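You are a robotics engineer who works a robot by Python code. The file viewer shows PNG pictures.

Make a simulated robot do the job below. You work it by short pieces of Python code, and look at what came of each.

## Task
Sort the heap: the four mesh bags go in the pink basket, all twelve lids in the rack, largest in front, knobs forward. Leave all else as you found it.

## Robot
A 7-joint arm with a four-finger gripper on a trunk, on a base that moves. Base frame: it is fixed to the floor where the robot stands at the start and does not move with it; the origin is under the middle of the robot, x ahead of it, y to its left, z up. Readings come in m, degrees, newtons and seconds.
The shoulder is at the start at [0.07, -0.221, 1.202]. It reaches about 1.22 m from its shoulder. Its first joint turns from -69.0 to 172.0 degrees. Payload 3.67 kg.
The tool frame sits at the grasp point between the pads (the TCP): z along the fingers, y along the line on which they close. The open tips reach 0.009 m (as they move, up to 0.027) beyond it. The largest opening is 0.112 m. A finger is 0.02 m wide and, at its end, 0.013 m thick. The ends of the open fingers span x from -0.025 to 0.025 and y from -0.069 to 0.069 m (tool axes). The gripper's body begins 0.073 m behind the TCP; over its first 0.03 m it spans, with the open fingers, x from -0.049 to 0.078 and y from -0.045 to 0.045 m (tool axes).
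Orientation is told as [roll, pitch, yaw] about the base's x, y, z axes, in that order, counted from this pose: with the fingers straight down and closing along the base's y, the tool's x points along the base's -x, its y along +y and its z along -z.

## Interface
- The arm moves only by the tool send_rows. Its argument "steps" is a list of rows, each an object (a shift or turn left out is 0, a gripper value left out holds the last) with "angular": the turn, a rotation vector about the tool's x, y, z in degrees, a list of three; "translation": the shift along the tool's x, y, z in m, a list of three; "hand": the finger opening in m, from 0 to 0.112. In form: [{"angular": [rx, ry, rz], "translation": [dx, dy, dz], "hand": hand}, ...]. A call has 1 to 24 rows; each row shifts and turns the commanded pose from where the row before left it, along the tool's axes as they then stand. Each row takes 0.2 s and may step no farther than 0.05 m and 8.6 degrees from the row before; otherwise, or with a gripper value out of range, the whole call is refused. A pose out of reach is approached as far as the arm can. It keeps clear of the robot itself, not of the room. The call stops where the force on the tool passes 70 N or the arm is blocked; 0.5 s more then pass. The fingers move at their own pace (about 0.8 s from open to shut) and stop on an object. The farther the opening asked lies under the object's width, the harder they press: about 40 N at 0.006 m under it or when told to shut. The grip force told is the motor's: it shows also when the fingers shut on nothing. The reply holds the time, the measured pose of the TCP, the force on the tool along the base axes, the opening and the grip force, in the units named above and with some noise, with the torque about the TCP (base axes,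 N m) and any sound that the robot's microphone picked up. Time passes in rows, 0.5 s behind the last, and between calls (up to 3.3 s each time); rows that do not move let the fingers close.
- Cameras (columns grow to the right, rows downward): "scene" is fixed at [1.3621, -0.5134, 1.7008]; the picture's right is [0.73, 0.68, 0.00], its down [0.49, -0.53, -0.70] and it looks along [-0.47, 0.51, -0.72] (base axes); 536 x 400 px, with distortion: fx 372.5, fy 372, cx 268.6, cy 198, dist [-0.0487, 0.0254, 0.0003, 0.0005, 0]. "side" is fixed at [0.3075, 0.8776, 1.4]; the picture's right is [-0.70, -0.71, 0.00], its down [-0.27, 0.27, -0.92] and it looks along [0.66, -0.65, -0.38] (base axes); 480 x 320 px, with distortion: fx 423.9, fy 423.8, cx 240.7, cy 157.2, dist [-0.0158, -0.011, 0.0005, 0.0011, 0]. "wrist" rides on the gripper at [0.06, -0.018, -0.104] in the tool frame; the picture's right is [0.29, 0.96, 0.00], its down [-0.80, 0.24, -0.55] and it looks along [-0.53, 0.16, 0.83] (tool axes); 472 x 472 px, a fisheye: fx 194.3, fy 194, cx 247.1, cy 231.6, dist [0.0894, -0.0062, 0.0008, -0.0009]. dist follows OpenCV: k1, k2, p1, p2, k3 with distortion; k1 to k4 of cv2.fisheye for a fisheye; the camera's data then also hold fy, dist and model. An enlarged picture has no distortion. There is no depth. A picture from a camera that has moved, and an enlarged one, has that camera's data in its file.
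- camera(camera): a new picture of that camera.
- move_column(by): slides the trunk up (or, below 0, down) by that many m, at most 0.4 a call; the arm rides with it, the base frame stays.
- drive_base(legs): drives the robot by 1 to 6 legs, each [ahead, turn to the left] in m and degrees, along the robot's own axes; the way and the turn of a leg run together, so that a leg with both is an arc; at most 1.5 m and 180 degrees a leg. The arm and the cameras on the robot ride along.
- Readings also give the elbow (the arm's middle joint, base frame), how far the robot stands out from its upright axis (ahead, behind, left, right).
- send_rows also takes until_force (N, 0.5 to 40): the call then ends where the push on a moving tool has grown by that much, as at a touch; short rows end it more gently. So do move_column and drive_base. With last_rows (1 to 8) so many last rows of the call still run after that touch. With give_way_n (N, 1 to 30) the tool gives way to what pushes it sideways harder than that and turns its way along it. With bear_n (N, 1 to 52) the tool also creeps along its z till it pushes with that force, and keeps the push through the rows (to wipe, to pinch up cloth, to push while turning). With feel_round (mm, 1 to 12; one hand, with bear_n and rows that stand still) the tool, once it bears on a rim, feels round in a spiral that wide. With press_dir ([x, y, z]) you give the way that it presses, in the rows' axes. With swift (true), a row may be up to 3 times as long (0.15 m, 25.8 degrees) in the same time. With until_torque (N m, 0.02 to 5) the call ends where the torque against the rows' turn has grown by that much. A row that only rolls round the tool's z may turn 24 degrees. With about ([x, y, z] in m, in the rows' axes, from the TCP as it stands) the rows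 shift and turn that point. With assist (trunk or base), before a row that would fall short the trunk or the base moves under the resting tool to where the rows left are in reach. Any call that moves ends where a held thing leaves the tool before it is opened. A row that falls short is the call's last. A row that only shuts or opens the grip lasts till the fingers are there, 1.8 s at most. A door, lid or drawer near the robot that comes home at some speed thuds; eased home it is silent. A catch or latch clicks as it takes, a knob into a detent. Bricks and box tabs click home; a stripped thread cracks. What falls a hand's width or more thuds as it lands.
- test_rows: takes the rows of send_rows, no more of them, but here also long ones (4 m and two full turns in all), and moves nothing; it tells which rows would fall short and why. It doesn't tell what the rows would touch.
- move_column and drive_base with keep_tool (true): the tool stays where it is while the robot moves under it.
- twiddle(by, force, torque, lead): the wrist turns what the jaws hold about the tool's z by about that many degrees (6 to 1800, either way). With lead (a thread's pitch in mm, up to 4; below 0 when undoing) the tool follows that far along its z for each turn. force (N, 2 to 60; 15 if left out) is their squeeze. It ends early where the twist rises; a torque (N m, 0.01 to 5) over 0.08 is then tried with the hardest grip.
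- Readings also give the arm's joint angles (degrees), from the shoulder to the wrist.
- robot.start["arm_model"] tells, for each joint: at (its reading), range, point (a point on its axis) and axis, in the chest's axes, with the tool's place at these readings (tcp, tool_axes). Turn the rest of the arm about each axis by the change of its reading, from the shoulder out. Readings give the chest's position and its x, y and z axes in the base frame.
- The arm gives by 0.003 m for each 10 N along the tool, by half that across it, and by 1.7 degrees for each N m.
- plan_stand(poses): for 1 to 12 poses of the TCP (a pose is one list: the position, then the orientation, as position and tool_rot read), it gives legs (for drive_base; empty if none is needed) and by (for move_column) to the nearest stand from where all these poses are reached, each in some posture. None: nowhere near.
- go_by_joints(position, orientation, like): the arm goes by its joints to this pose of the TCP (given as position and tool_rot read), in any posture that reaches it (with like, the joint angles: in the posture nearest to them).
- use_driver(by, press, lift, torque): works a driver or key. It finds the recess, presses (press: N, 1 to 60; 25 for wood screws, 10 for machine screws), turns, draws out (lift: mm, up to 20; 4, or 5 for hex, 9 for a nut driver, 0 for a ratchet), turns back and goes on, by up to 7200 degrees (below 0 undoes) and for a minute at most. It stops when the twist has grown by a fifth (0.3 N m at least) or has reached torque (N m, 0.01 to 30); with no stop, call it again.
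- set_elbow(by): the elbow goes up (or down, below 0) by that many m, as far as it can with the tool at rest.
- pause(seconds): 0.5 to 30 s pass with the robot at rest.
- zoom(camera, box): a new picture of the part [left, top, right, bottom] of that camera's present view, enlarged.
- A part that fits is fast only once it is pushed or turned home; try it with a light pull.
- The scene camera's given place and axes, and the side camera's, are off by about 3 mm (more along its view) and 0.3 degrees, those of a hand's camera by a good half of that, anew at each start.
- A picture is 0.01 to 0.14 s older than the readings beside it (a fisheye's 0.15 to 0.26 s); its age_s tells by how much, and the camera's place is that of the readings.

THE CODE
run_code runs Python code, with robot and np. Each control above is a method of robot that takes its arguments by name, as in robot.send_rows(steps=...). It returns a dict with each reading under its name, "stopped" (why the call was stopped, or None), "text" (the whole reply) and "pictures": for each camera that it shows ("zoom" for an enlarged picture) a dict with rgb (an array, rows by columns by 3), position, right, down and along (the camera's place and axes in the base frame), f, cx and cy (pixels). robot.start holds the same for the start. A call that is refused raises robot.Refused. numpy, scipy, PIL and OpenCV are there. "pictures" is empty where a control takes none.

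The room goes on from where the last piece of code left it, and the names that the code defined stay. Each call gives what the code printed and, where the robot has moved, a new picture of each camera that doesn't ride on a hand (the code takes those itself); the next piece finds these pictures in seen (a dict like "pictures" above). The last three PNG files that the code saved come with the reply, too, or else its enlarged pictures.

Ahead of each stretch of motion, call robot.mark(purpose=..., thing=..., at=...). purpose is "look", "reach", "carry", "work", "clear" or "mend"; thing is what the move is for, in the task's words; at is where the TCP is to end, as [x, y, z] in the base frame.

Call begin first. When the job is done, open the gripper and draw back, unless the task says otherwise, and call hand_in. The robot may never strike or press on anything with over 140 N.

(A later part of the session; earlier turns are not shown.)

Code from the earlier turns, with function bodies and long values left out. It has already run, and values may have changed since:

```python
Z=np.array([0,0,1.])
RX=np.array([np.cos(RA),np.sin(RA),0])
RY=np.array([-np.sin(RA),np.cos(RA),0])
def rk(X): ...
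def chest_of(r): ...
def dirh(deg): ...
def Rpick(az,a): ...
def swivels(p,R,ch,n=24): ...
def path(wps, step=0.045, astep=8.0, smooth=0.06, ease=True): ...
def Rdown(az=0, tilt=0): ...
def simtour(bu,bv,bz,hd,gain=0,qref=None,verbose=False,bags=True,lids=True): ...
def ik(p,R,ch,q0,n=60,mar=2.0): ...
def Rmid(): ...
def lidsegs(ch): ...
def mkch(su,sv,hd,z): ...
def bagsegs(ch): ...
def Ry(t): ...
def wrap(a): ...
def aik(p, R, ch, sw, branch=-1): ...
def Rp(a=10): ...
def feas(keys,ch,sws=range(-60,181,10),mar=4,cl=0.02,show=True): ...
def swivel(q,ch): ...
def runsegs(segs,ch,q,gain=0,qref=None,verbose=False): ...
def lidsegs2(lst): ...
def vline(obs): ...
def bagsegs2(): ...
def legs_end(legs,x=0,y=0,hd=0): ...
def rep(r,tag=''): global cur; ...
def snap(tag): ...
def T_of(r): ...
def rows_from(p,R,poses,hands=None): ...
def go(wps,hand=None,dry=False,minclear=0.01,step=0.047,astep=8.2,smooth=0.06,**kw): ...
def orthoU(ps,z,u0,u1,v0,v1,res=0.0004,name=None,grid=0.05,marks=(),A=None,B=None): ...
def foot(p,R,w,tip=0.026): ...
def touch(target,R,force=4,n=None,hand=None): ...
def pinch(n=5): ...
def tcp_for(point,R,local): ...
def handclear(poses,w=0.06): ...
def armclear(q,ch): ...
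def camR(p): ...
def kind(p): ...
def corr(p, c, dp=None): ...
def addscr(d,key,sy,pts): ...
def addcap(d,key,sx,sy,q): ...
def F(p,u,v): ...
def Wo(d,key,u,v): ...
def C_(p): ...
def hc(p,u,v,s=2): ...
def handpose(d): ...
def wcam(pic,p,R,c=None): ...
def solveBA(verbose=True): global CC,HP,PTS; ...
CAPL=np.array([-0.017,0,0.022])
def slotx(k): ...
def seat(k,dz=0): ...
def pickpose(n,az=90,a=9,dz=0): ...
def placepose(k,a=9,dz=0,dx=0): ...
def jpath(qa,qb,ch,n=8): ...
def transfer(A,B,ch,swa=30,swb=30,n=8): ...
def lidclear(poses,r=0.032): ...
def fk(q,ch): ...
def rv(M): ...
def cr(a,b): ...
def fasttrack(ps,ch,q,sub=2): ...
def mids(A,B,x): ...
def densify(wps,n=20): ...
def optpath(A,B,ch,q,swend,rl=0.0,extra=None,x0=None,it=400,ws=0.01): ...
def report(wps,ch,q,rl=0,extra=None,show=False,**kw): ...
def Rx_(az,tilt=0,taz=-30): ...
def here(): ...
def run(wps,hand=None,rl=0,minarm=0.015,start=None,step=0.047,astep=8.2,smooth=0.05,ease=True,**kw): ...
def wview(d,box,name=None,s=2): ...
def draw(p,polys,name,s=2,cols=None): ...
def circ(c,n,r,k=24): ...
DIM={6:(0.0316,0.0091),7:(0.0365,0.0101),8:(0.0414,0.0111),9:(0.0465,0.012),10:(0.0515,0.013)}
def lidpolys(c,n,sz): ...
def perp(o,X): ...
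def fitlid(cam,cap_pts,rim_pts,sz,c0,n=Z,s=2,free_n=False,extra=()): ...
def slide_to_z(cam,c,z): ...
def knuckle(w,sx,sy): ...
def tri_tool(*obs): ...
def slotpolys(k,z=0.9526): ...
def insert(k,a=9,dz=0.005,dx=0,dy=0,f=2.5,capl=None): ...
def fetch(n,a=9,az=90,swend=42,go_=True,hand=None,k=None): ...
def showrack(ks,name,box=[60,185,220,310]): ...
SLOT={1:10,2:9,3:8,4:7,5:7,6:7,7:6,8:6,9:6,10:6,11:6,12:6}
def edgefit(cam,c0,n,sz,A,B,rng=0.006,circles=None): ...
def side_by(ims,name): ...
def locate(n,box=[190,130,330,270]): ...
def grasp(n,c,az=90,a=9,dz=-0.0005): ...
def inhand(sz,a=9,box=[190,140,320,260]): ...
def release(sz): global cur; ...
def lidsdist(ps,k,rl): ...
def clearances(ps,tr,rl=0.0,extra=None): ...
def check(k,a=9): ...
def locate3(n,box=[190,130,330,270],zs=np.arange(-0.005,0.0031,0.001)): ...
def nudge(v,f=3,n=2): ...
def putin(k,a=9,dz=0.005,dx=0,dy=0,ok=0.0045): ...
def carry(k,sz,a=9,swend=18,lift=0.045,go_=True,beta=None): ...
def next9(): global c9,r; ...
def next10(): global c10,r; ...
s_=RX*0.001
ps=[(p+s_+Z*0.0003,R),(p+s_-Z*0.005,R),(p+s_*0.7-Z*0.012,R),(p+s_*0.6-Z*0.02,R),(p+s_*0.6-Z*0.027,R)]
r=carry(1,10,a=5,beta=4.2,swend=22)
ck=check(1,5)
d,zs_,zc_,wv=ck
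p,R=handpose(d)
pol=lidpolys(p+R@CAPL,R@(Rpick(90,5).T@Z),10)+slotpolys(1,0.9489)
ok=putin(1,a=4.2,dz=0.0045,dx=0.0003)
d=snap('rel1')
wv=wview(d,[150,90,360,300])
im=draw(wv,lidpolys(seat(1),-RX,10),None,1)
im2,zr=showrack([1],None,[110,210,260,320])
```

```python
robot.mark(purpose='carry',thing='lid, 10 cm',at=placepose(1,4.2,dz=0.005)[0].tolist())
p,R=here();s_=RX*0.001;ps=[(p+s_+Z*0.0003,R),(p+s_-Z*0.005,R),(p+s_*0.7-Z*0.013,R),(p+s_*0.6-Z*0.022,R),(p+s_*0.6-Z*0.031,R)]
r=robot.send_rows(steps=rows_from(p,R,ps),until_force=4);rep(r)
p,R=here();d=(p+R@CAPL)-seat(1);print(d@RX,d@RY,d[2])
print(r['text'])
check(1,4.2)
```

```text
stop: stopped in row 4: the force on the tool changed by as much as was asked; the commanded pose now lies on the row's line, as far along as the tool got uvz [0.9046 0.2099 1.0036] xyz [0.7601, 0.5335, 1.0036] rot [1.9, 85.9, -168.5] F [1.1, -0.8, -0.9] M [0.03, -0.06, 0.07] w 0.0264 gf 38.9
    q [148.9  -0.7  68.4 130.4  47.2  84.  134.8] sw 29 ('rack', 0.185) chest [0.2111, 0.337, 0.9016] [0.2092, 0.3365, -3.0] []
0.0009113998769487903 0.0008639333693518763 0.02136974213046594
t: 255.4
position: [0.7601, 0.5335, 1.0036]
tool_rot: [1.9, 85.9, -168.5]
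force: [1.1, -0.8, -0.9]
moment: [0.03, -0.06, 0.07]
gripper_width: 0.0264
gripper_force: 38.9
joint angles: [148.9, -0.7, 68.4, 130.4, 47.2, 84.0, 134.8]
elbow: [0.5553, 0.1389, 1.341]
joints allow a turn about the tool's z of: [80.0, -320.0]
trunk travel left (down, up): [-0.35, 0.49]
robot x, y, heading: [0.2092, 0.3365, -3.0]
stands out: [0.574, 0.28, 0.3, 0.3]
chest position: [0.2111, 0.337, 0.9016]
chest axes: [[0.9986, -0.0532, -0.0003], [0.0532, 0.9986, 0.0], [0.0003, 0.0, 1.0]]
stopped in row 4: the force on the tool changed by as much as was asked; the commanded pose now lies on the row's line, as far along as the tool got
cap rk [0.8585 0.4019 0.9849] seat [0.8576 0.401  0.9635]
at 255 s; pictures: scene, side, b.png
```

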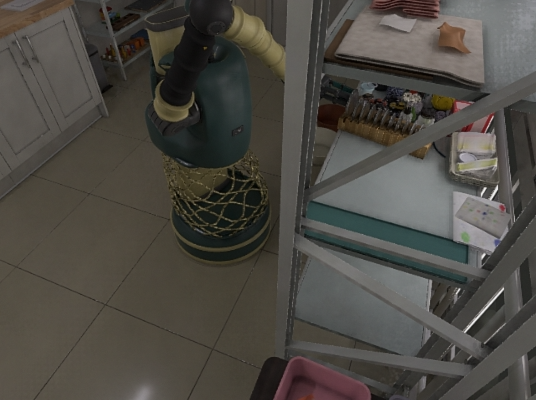

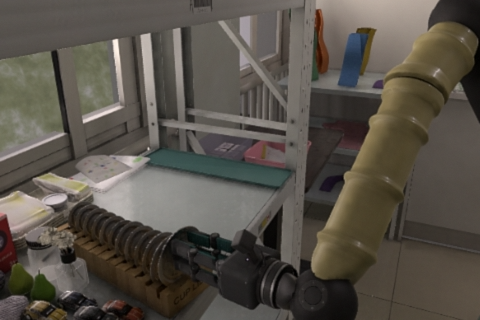

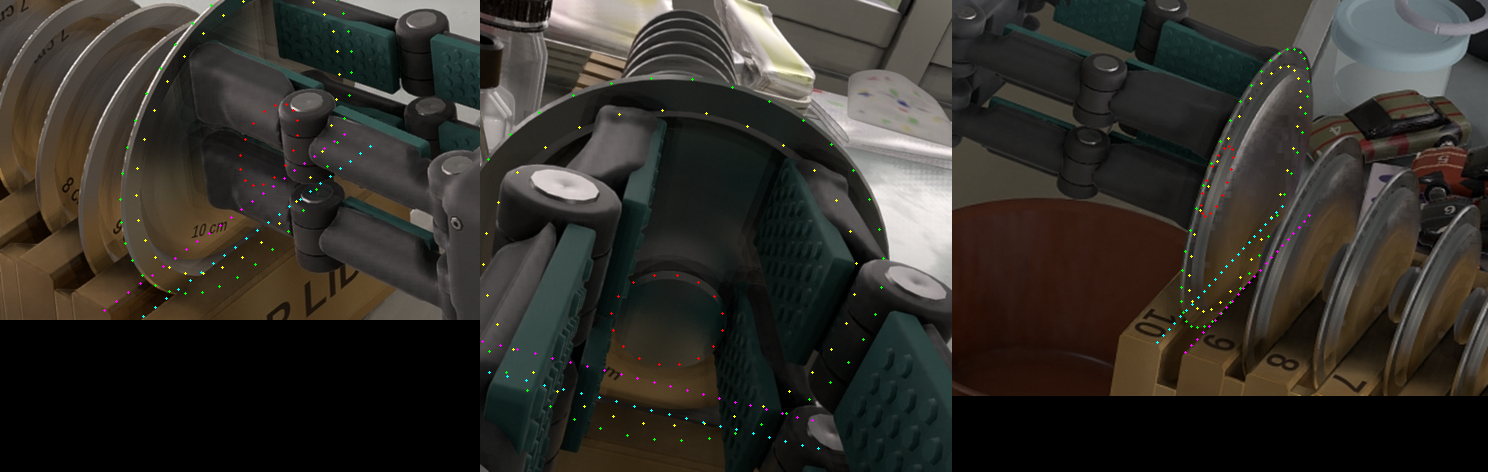

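```python
import inspect
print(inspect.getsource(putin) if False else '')
print(RX,RY,SLOT,DIM,CAPL)
z1=robot.zoom(camera='side',box=[140,250,200,300])
z2=robot.zoom(camera='scene',box=[325,105,365,140])
from PIL import Image
Image.fromarray(z1['pictures']['zoom']['rgb']).save('a.png');Image.fromarray(z2['pictures']['zoom']['rgb']).save('c.png')
```

```text
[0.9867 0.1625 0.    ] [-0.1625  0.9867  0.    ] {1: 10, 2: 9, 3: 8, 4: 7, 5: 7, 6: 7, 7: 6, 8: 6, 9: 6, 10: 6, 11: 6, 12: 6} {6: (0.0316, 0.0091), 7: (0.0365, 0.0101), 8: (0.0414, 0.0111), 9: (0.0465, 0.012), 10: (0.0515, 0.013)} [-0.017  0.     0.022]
at 255 s; pictures: a.png, c.png
```

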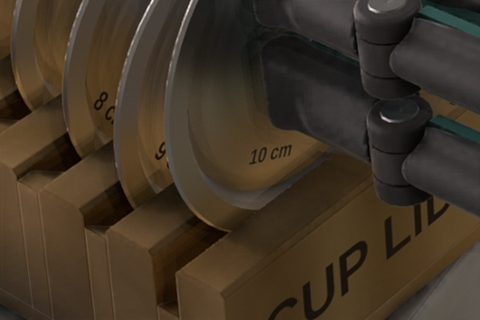

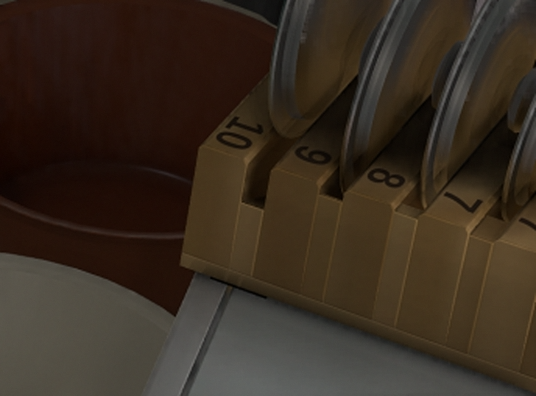

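```python
r=robot.pause(seconds=0.8);rep(r);print(r['text'][:260])
p,R=here()
print('slotx',[round(slotx(k),4) for k in (1,2,3)],'seat',seat(1),seat(2))
print('cap',rk(p+R@CAPL),'tcp',rk(p))
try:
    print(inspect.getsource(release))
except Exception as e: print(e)
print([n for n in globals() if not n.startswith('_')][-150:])
```

```text
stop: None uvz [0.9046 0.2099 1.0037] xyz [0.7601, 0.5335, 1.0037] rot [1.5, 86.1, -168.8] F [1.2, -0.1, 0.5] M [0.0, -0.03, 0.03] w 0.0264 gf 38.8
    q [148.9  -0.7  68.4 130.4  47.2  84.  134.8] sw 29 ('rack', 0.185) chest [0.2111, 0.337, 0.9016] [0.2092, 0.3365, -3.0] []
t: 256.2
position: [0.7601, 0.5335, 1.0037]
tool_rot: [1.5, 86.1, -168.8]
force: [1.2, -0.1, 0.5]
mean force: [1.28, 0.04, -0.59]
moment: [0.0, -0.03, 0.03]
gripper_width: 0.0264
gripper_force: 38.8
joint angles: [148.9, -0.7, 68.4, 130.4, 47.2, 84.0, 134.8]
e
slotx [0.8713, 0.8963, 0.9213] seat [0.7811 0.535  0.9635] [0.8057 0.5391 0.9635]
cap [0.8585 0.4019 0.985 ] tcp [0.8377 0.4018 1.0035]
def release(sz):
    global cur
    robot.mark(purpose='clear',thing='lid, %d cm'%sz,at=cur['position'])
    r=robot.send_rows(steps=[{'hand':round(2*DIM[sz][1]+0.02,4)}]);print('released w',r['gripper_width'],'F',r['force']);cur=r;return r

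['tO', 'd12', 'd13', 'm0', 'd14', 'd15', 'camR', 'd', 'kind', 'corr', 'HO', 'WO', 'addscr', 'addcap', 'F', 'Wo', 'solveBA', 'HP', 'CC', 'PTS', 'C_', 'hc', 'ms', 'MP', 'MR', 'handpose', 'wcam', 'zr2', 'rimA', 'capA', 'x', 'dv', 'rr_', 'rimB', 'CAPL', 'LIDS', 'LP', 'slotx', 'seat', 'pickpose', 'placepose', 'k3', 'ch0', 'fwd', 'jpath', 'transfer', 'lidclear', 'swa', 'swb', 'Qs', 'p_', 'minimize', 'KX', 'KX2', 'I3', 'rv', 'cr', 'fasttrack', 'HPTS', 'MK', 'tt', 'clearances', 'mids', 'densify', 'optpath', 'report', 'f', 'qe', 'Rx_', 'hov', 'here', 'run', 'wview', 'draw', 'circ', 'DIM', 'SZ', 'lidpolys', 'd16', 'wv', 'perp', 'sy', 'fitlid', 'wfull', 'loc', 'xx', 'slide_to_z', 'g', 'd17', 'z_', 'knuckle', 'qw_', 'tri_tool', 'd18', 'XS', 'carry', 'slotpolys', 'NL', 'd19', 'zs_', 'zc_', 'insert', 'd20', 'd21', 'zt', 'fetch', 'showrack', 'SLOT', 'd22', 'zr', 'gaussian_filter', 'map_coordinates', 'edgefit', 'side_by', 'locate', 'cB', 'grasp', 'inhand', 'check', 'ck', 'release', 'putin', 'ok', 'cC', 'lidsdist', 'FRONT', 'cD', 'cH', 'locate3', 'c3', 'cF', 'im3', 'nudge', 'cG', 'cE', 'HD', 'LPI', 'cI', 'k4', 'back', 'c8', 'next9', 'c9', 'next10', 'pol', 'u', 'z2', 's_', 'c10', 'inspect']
at 256 s; pictures: scene, side
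```

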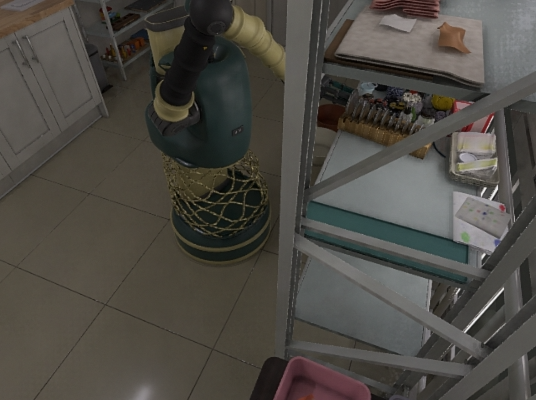

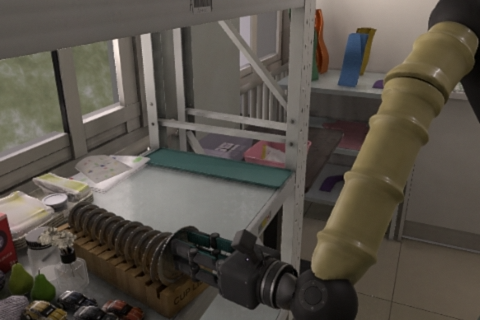

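```python
robot.mark(purpose='carry',thing='lid, 10 cm',at=placepose(1,4.2,dz=0.005)[0].tolist())
p,R=here();s_=-RX*0.0013;ps=[(p+s_,R),(p+s_*1.1-Z*0.005,R),(p+s_*1.1-Z*0.011,R),(p+s_*1.1-Z*0.0165,R)]
r=robot.send_rows(steps=rows_from(p,R,ps),until_force=4);rep(r)
p,R=here();d=(p+R@CAPL)-seat(1);print(d@RX,d@RY,d[2])
ck=check(1,4.2)
```

```text
stop: None uvz [0.906  0.21   0.9875] xyz [0.7614, 0.5341, 0.9875] rot [2.7, 86.3, -167.6] F [3.5, 1.6, 1.9] M [0.01, -0.19, 0.14] w 0.0264 gf 39.2
    q [147.8  -1.9  67.6 131.   45.9  85.4 136.4] sw 30 ('board', 0.178) chest [0.2111, 0.337, 0.9017] [0.2092, 0.3365, -3.1] []
0.001329360736713982 0.001642089279136066 0.0062874163823567475
cap rk [0.8589 0.4026 0.9698] seat [0.8576 0.401  0.9635]
at 258 s; pictures: scene, side, b.png
```

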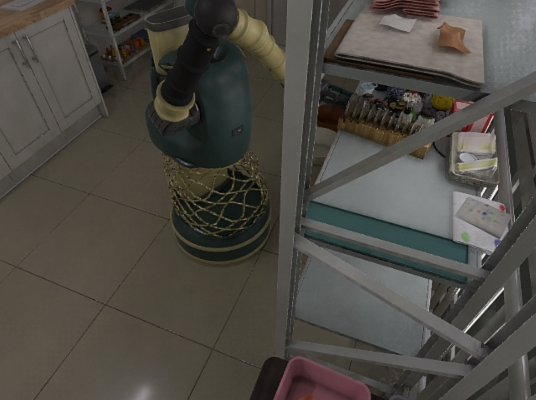

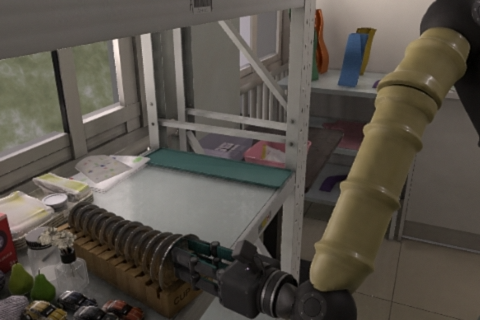

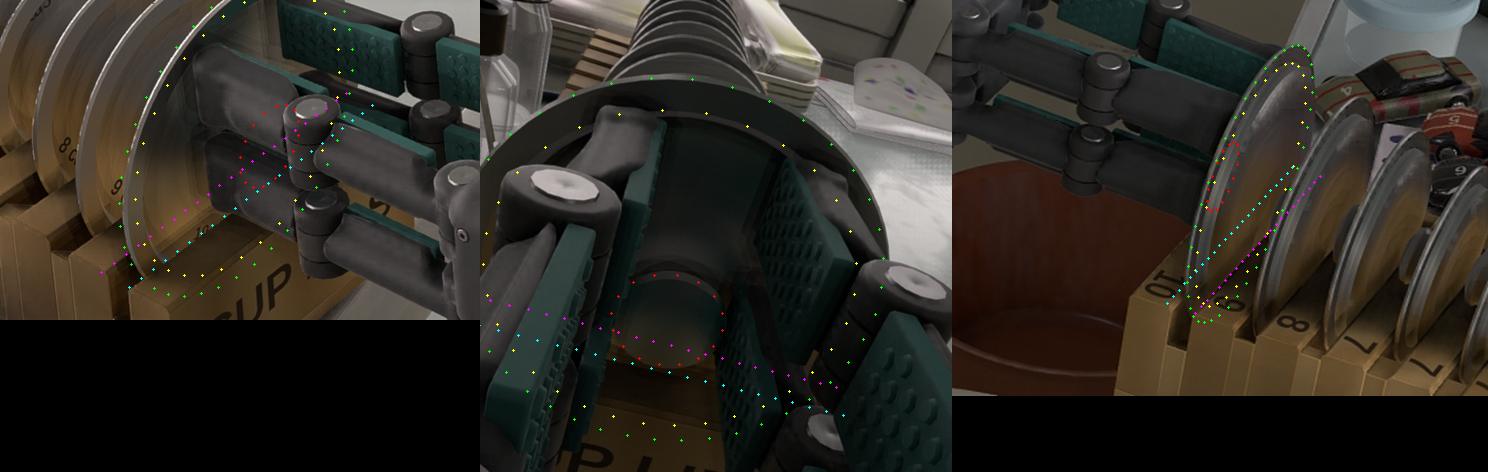

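```python
robot.mark(purpose='carry',thing='lid, 10 cm',at=(here()[0]-Z*0.002).tolist())
r=robot.send_rows(steps=rows_from(p,R,[(p+RX*0.0013-Z*0.002,R)]),until_force=4);rep(r)
p,R=here();d=(p+R@CAPL)-seat(1);print(d@RX,d@RY,d[2])
release(10)
ck=check(1,4.2)
```

```text
stop: None uvz [0.9056 0.2104 0.9854] xyz [0.7608, 0.5343, 0.9854] rot [2.5, 86.1, -167.9] F [1.5, 0.3, -0.7] M [-0.02, -0.1, 0.1] w 0.0264 gf 38.1
    q [147.7  -2.   67.5 130.9  46.   85.4 136.5] sw 30 ('board', 0.177) chest [0.2111, 0.3371, 0.9016] [0.2092, 0.3365, -3.0] []
0.0013785180782928154 0.0020351285172982825 0.0035523373701897842
released w 0.0459 F [-0.4, -0.3, -0.3]
cap rk [0.8589 0.4016 0.9665] seat [0.8576 0.401  0.9635]
at 259 s; pictures: scene, side, b.png
```

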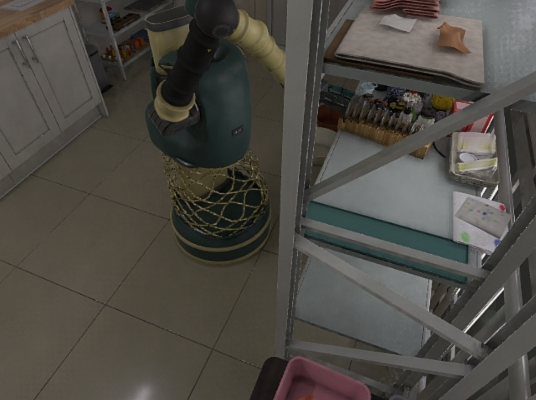

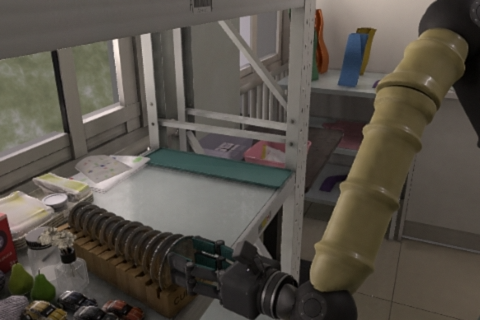

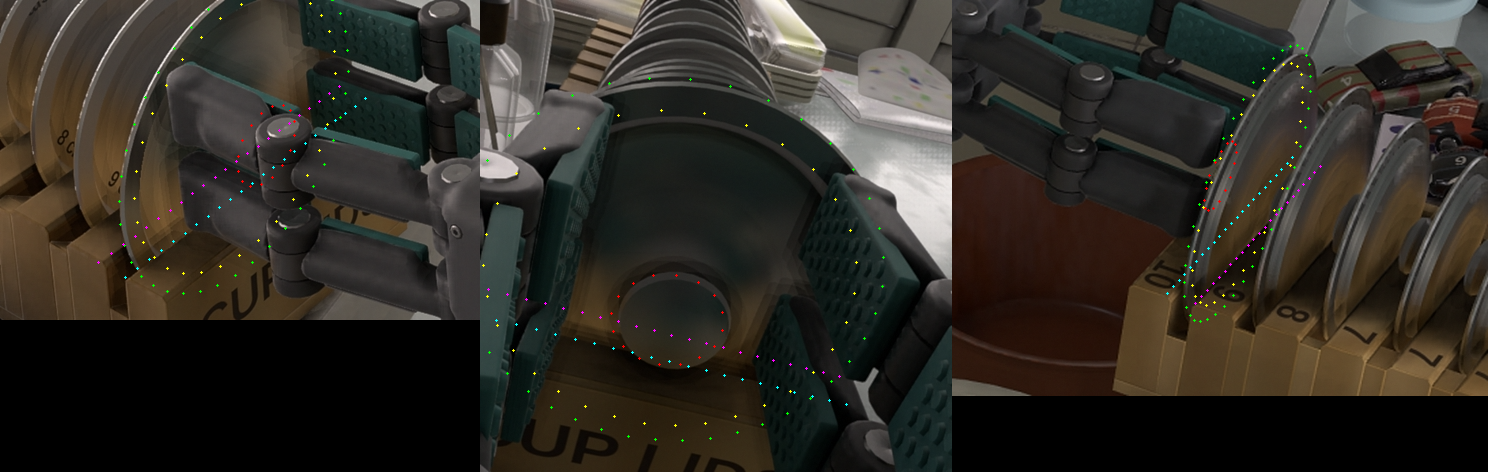

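```python
p,R=here()
for back_,up_ in [(0.09,0.06),(0.13,0.05),(0.15,0.03),(0.15,0.08),(0.18,0.04)]:
    wps=[(p-RX*0.025+Z*0.006,R),(p-RX*back_+Z*up_,R)]
    ps=path([(p,R)]+wps,step=0.047,astep=8.2,smooth=0.05,ease=True)
    tr=fasttrack(ps,chest_of(cur),np.array(cur['joint angles']));ca,chd=clearances(ps,tr,0)
    t=robot.test_rows(steps=rows_from(p,R,ps))
    print(back_,up_,len(ps),tr[-1][0].round(0),ca.min().round(3),t['text'][:300])
```

```text
0.09 0.06 4 [155.   2.  78. 136.  57.  87. 134.] 0.197 every row is in reach
0.13 0.05 4 [156.   1.  82. 139.  61.  91. 136.] 0.203 every row is in reach
0.15 0.03 5 [156.  -1.  83. 141.  62.  94. 140.] 0.198 would fall short: row 5 (row 5: the arm would meet the robot's body; short by 0.013 m and 0.0 degrees; the last pose is in reach with the trunk moved by -0.05 m; with assist the robot looks for a place from which the rows are in reach)
0.15 0.08 5 [158.   4.  85. 139.  65.  90. 133.] 0.201 every row is in reach
0.18 0.04 5 [157.  -0.  87. 143.  67.  95. 140.] 0.202 would fall short: row 4, 5 (row 4: the arm would meet the robot's body; short by 0.023 m and 0.0 degrees; the last pose is in reach with the trunk moved by -0.05 m; with assist the robot looks for a place from which the rows are in reach)
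at 259 s; pictures: scene, side
```

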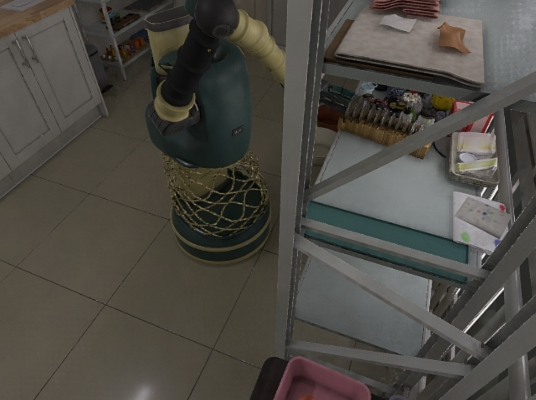

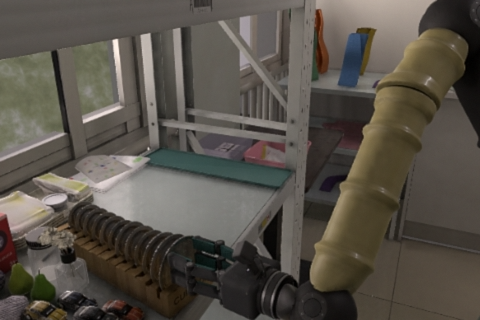

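```python
p,R=here()
wps=[(p-RX*0.025+Z*0.006,R),(p-RX*0.15+Z*0.08,R)]
ps=path([(p,R)]+wps,step=0.047,astep=8.2,smooth=0.05,ease=True)
rows=rows_from(p,R,ps)
for row,w in zip(rows,ps):
    if (p-w[0])@RX>0.045: row['hand']=0.112
print([(round((p-w[0])@RX,3),round(w[0][2]-p[2],3),row.get('hand')) for row,w in zip(rows,ps)])
robot.mark(purpose='clear',thing='lid, 10 cm',at=wps[-1][0].tolist())
r=robot.send_rows(steps=rows);rep(r)
im,z=showrack(range(1,13),'a.png',box=[55,185,215,315])
z2=robot.zoom(camera='scene',box=[325,75,445,165]);Image.fromarray(z2['pictures']['zoom']['rgb']).save('b.png')
w=robot.camera(camera='wrist');Image.fromarray(w['pictures']['wrist']['rgb']).save('c.png')
```

```text
[(np.float64(0.022), np.float64(0.007), None), (np.float64(0.06), np.float64(0.027), 0.112), (np.float64(0.097), np.float64(0.048), 0.112), (np.float64(0.133), np.float64(0.07), 0.112), (np.float64(0.15), np.float64(0.08), 0.112)]
 stop: None uvz [0.7595 0.2433 1.0652] xyz [0.613, 0.5101, 1.0652] rot [1.2, 86.0, -169.4] F [-0.2, 0.5, -1.0] M [-0.02, -0.02, -0.03] w 0.1119 gf 0.0
    q [155.3   3.7  86.7 138.8  64.2  93.3 131.7] sw 28 ('clutter', 0.325) chest [0.2111, 0.3369, 0.9015] [0.2092, 0.3365, -3.1] []
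at 260 s; pictures: scene, side, a.png, b.png, c.png
```

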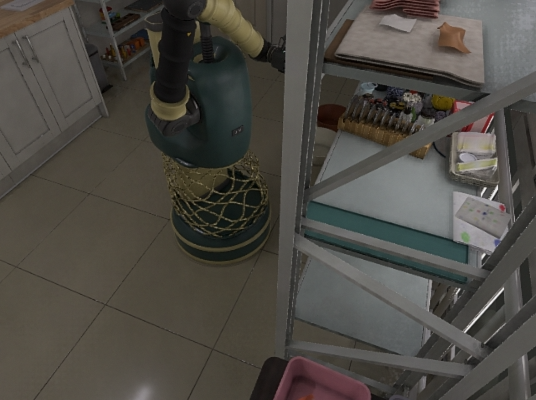

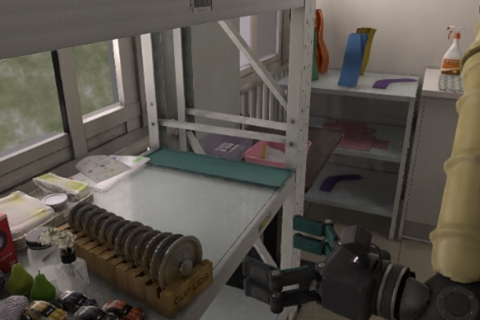

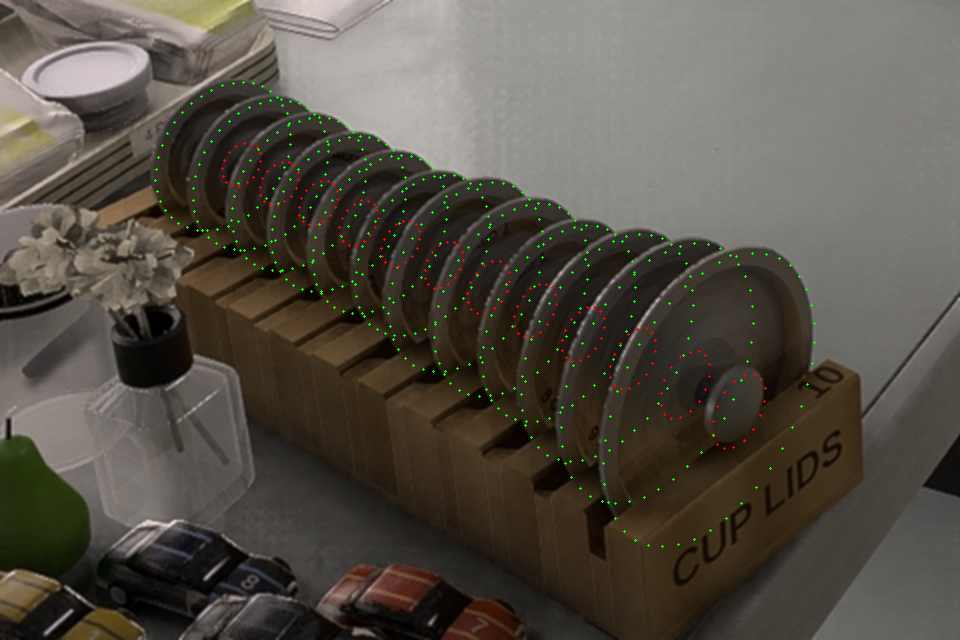

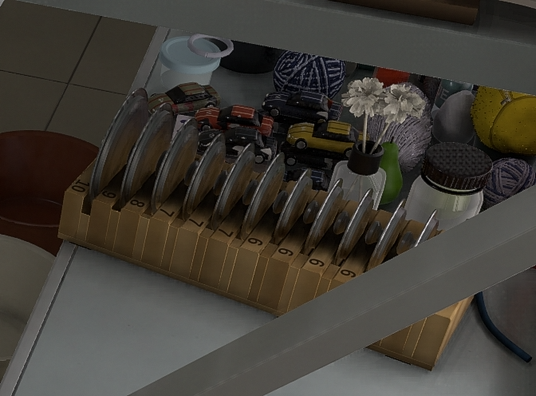

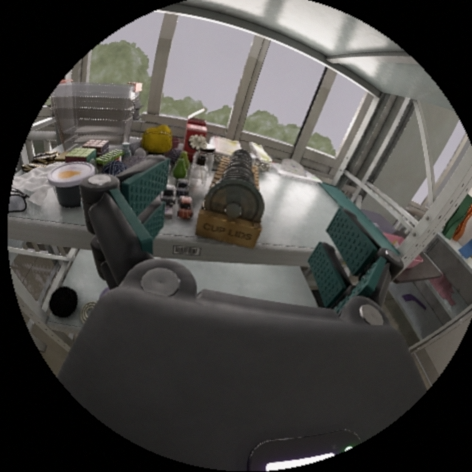

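```python
s0=robot.start['pictures']
sc=robot.camera(camera='scene')['pictures']['scene']['rgb'];sd=robot.camera(camera='side')['pictures']['side']['rgb']
def up(a,s): return np.array(Image.fromarray(a).resize((int(a.shape[1]*s),int(a.shape[0]*s)),Image.LANCZOS))
A=np.hstack([up(s0['side']['rgb'][90:320,0:340],2.2),up(sd[90:320,0:340],2.2)]);Image.fromarray(A).save('a.png')
B=np.hstack([up(s0['scene']['rgb'][0:400,240:536],2.2),up(sc[0:400,240:536],2.2)]);Image.fromarray(B).save('b.png')
zb=robot.zoom(camera='side',box=[230,115,310,180])['pictures']['zoom']['rgb']
zc=robot.zoom(camera='scene',box=[265,335,385,400])['pictures']['zoom']['rgb']
H=max(zb.shape[0],zc.shape[0]);pad=lambda a:np.pad(a,((0,H-a.shape[0]),(0,0),(0,0)))
Image.fromarray(np.hstack([pad(zb),pad(zc)])).save('c.png')
```

```text
at 260 s; pictures: a.png, b.png, c.png
```

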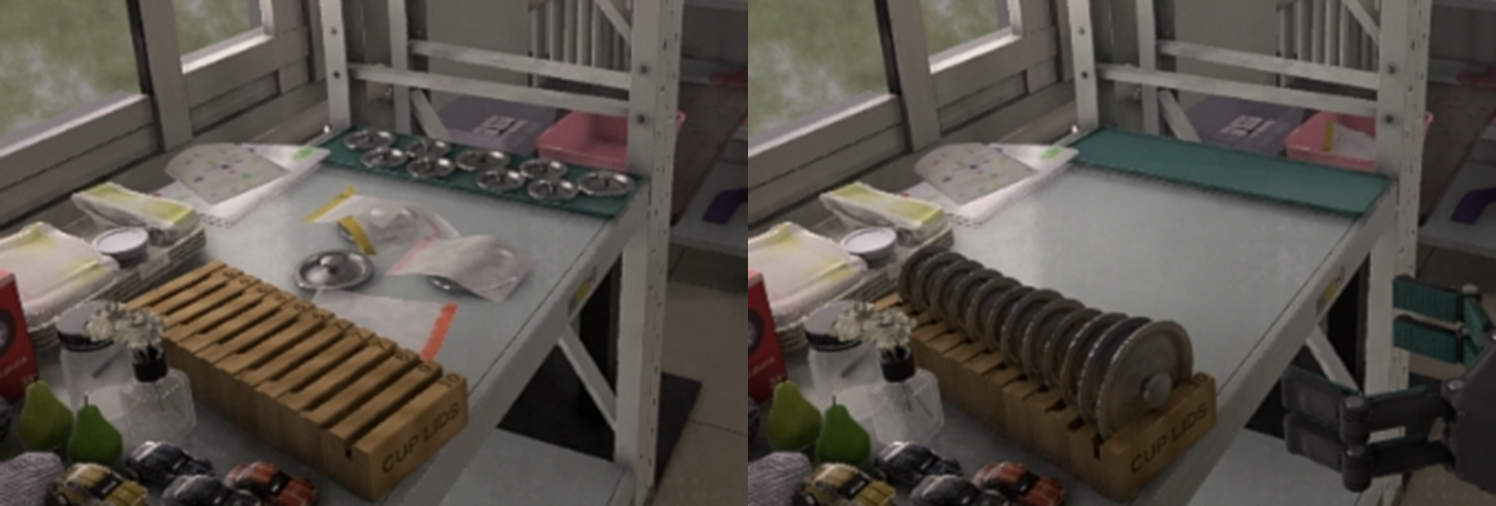

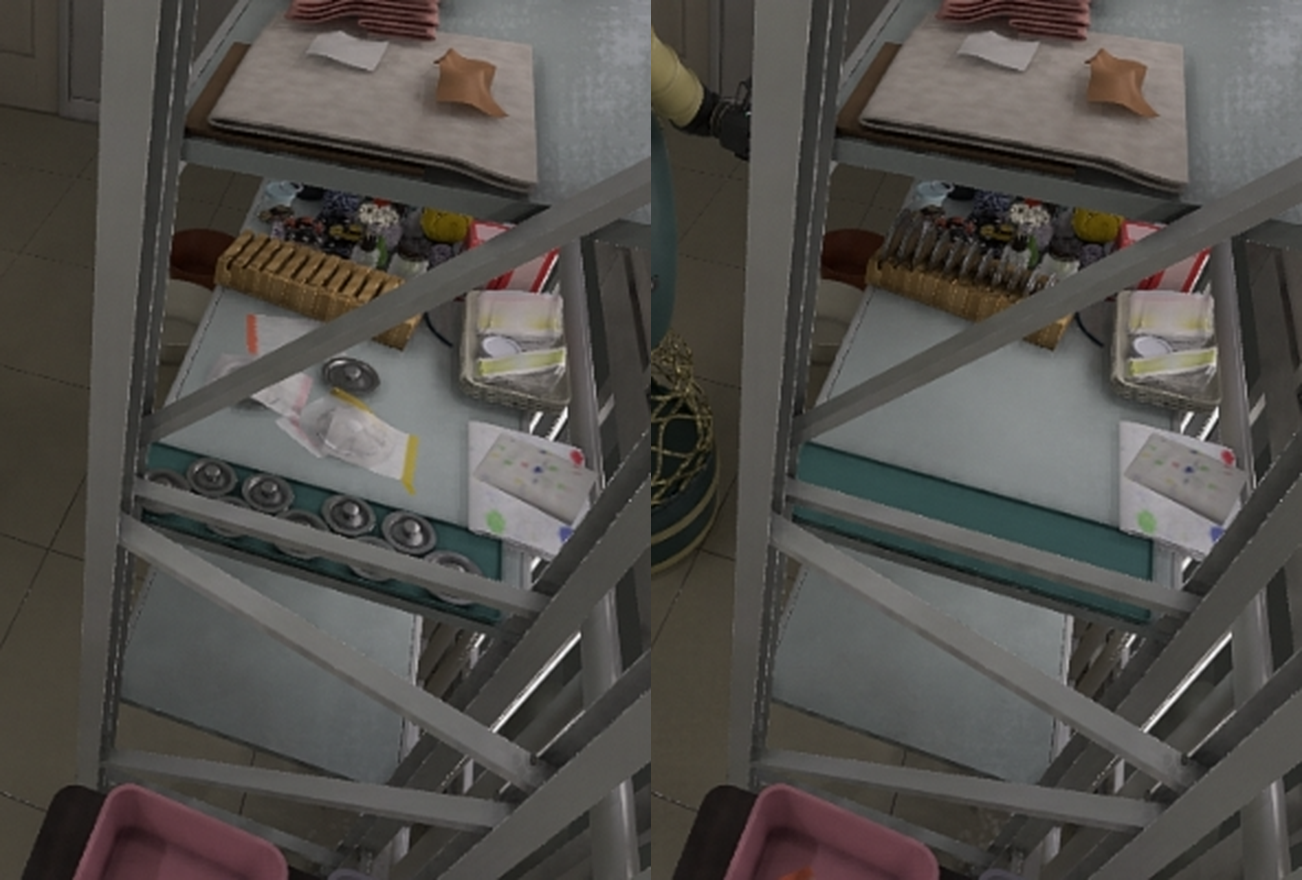

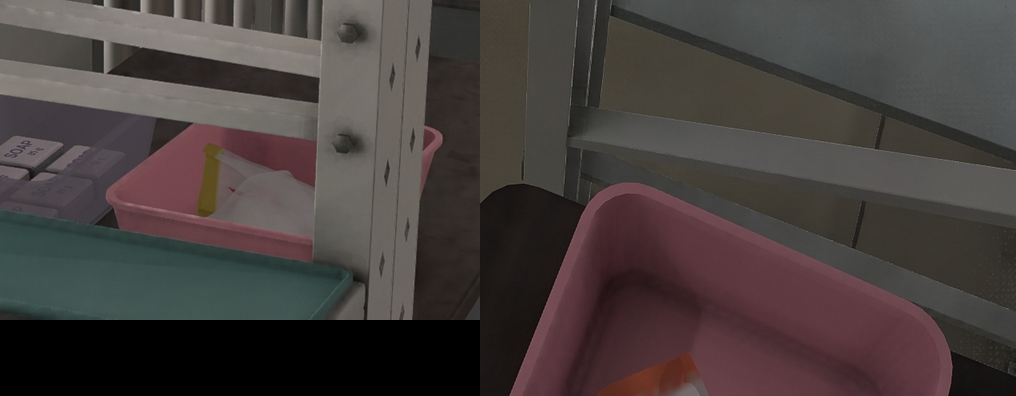

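Request:
hand_in()

```text
Handed in.
```

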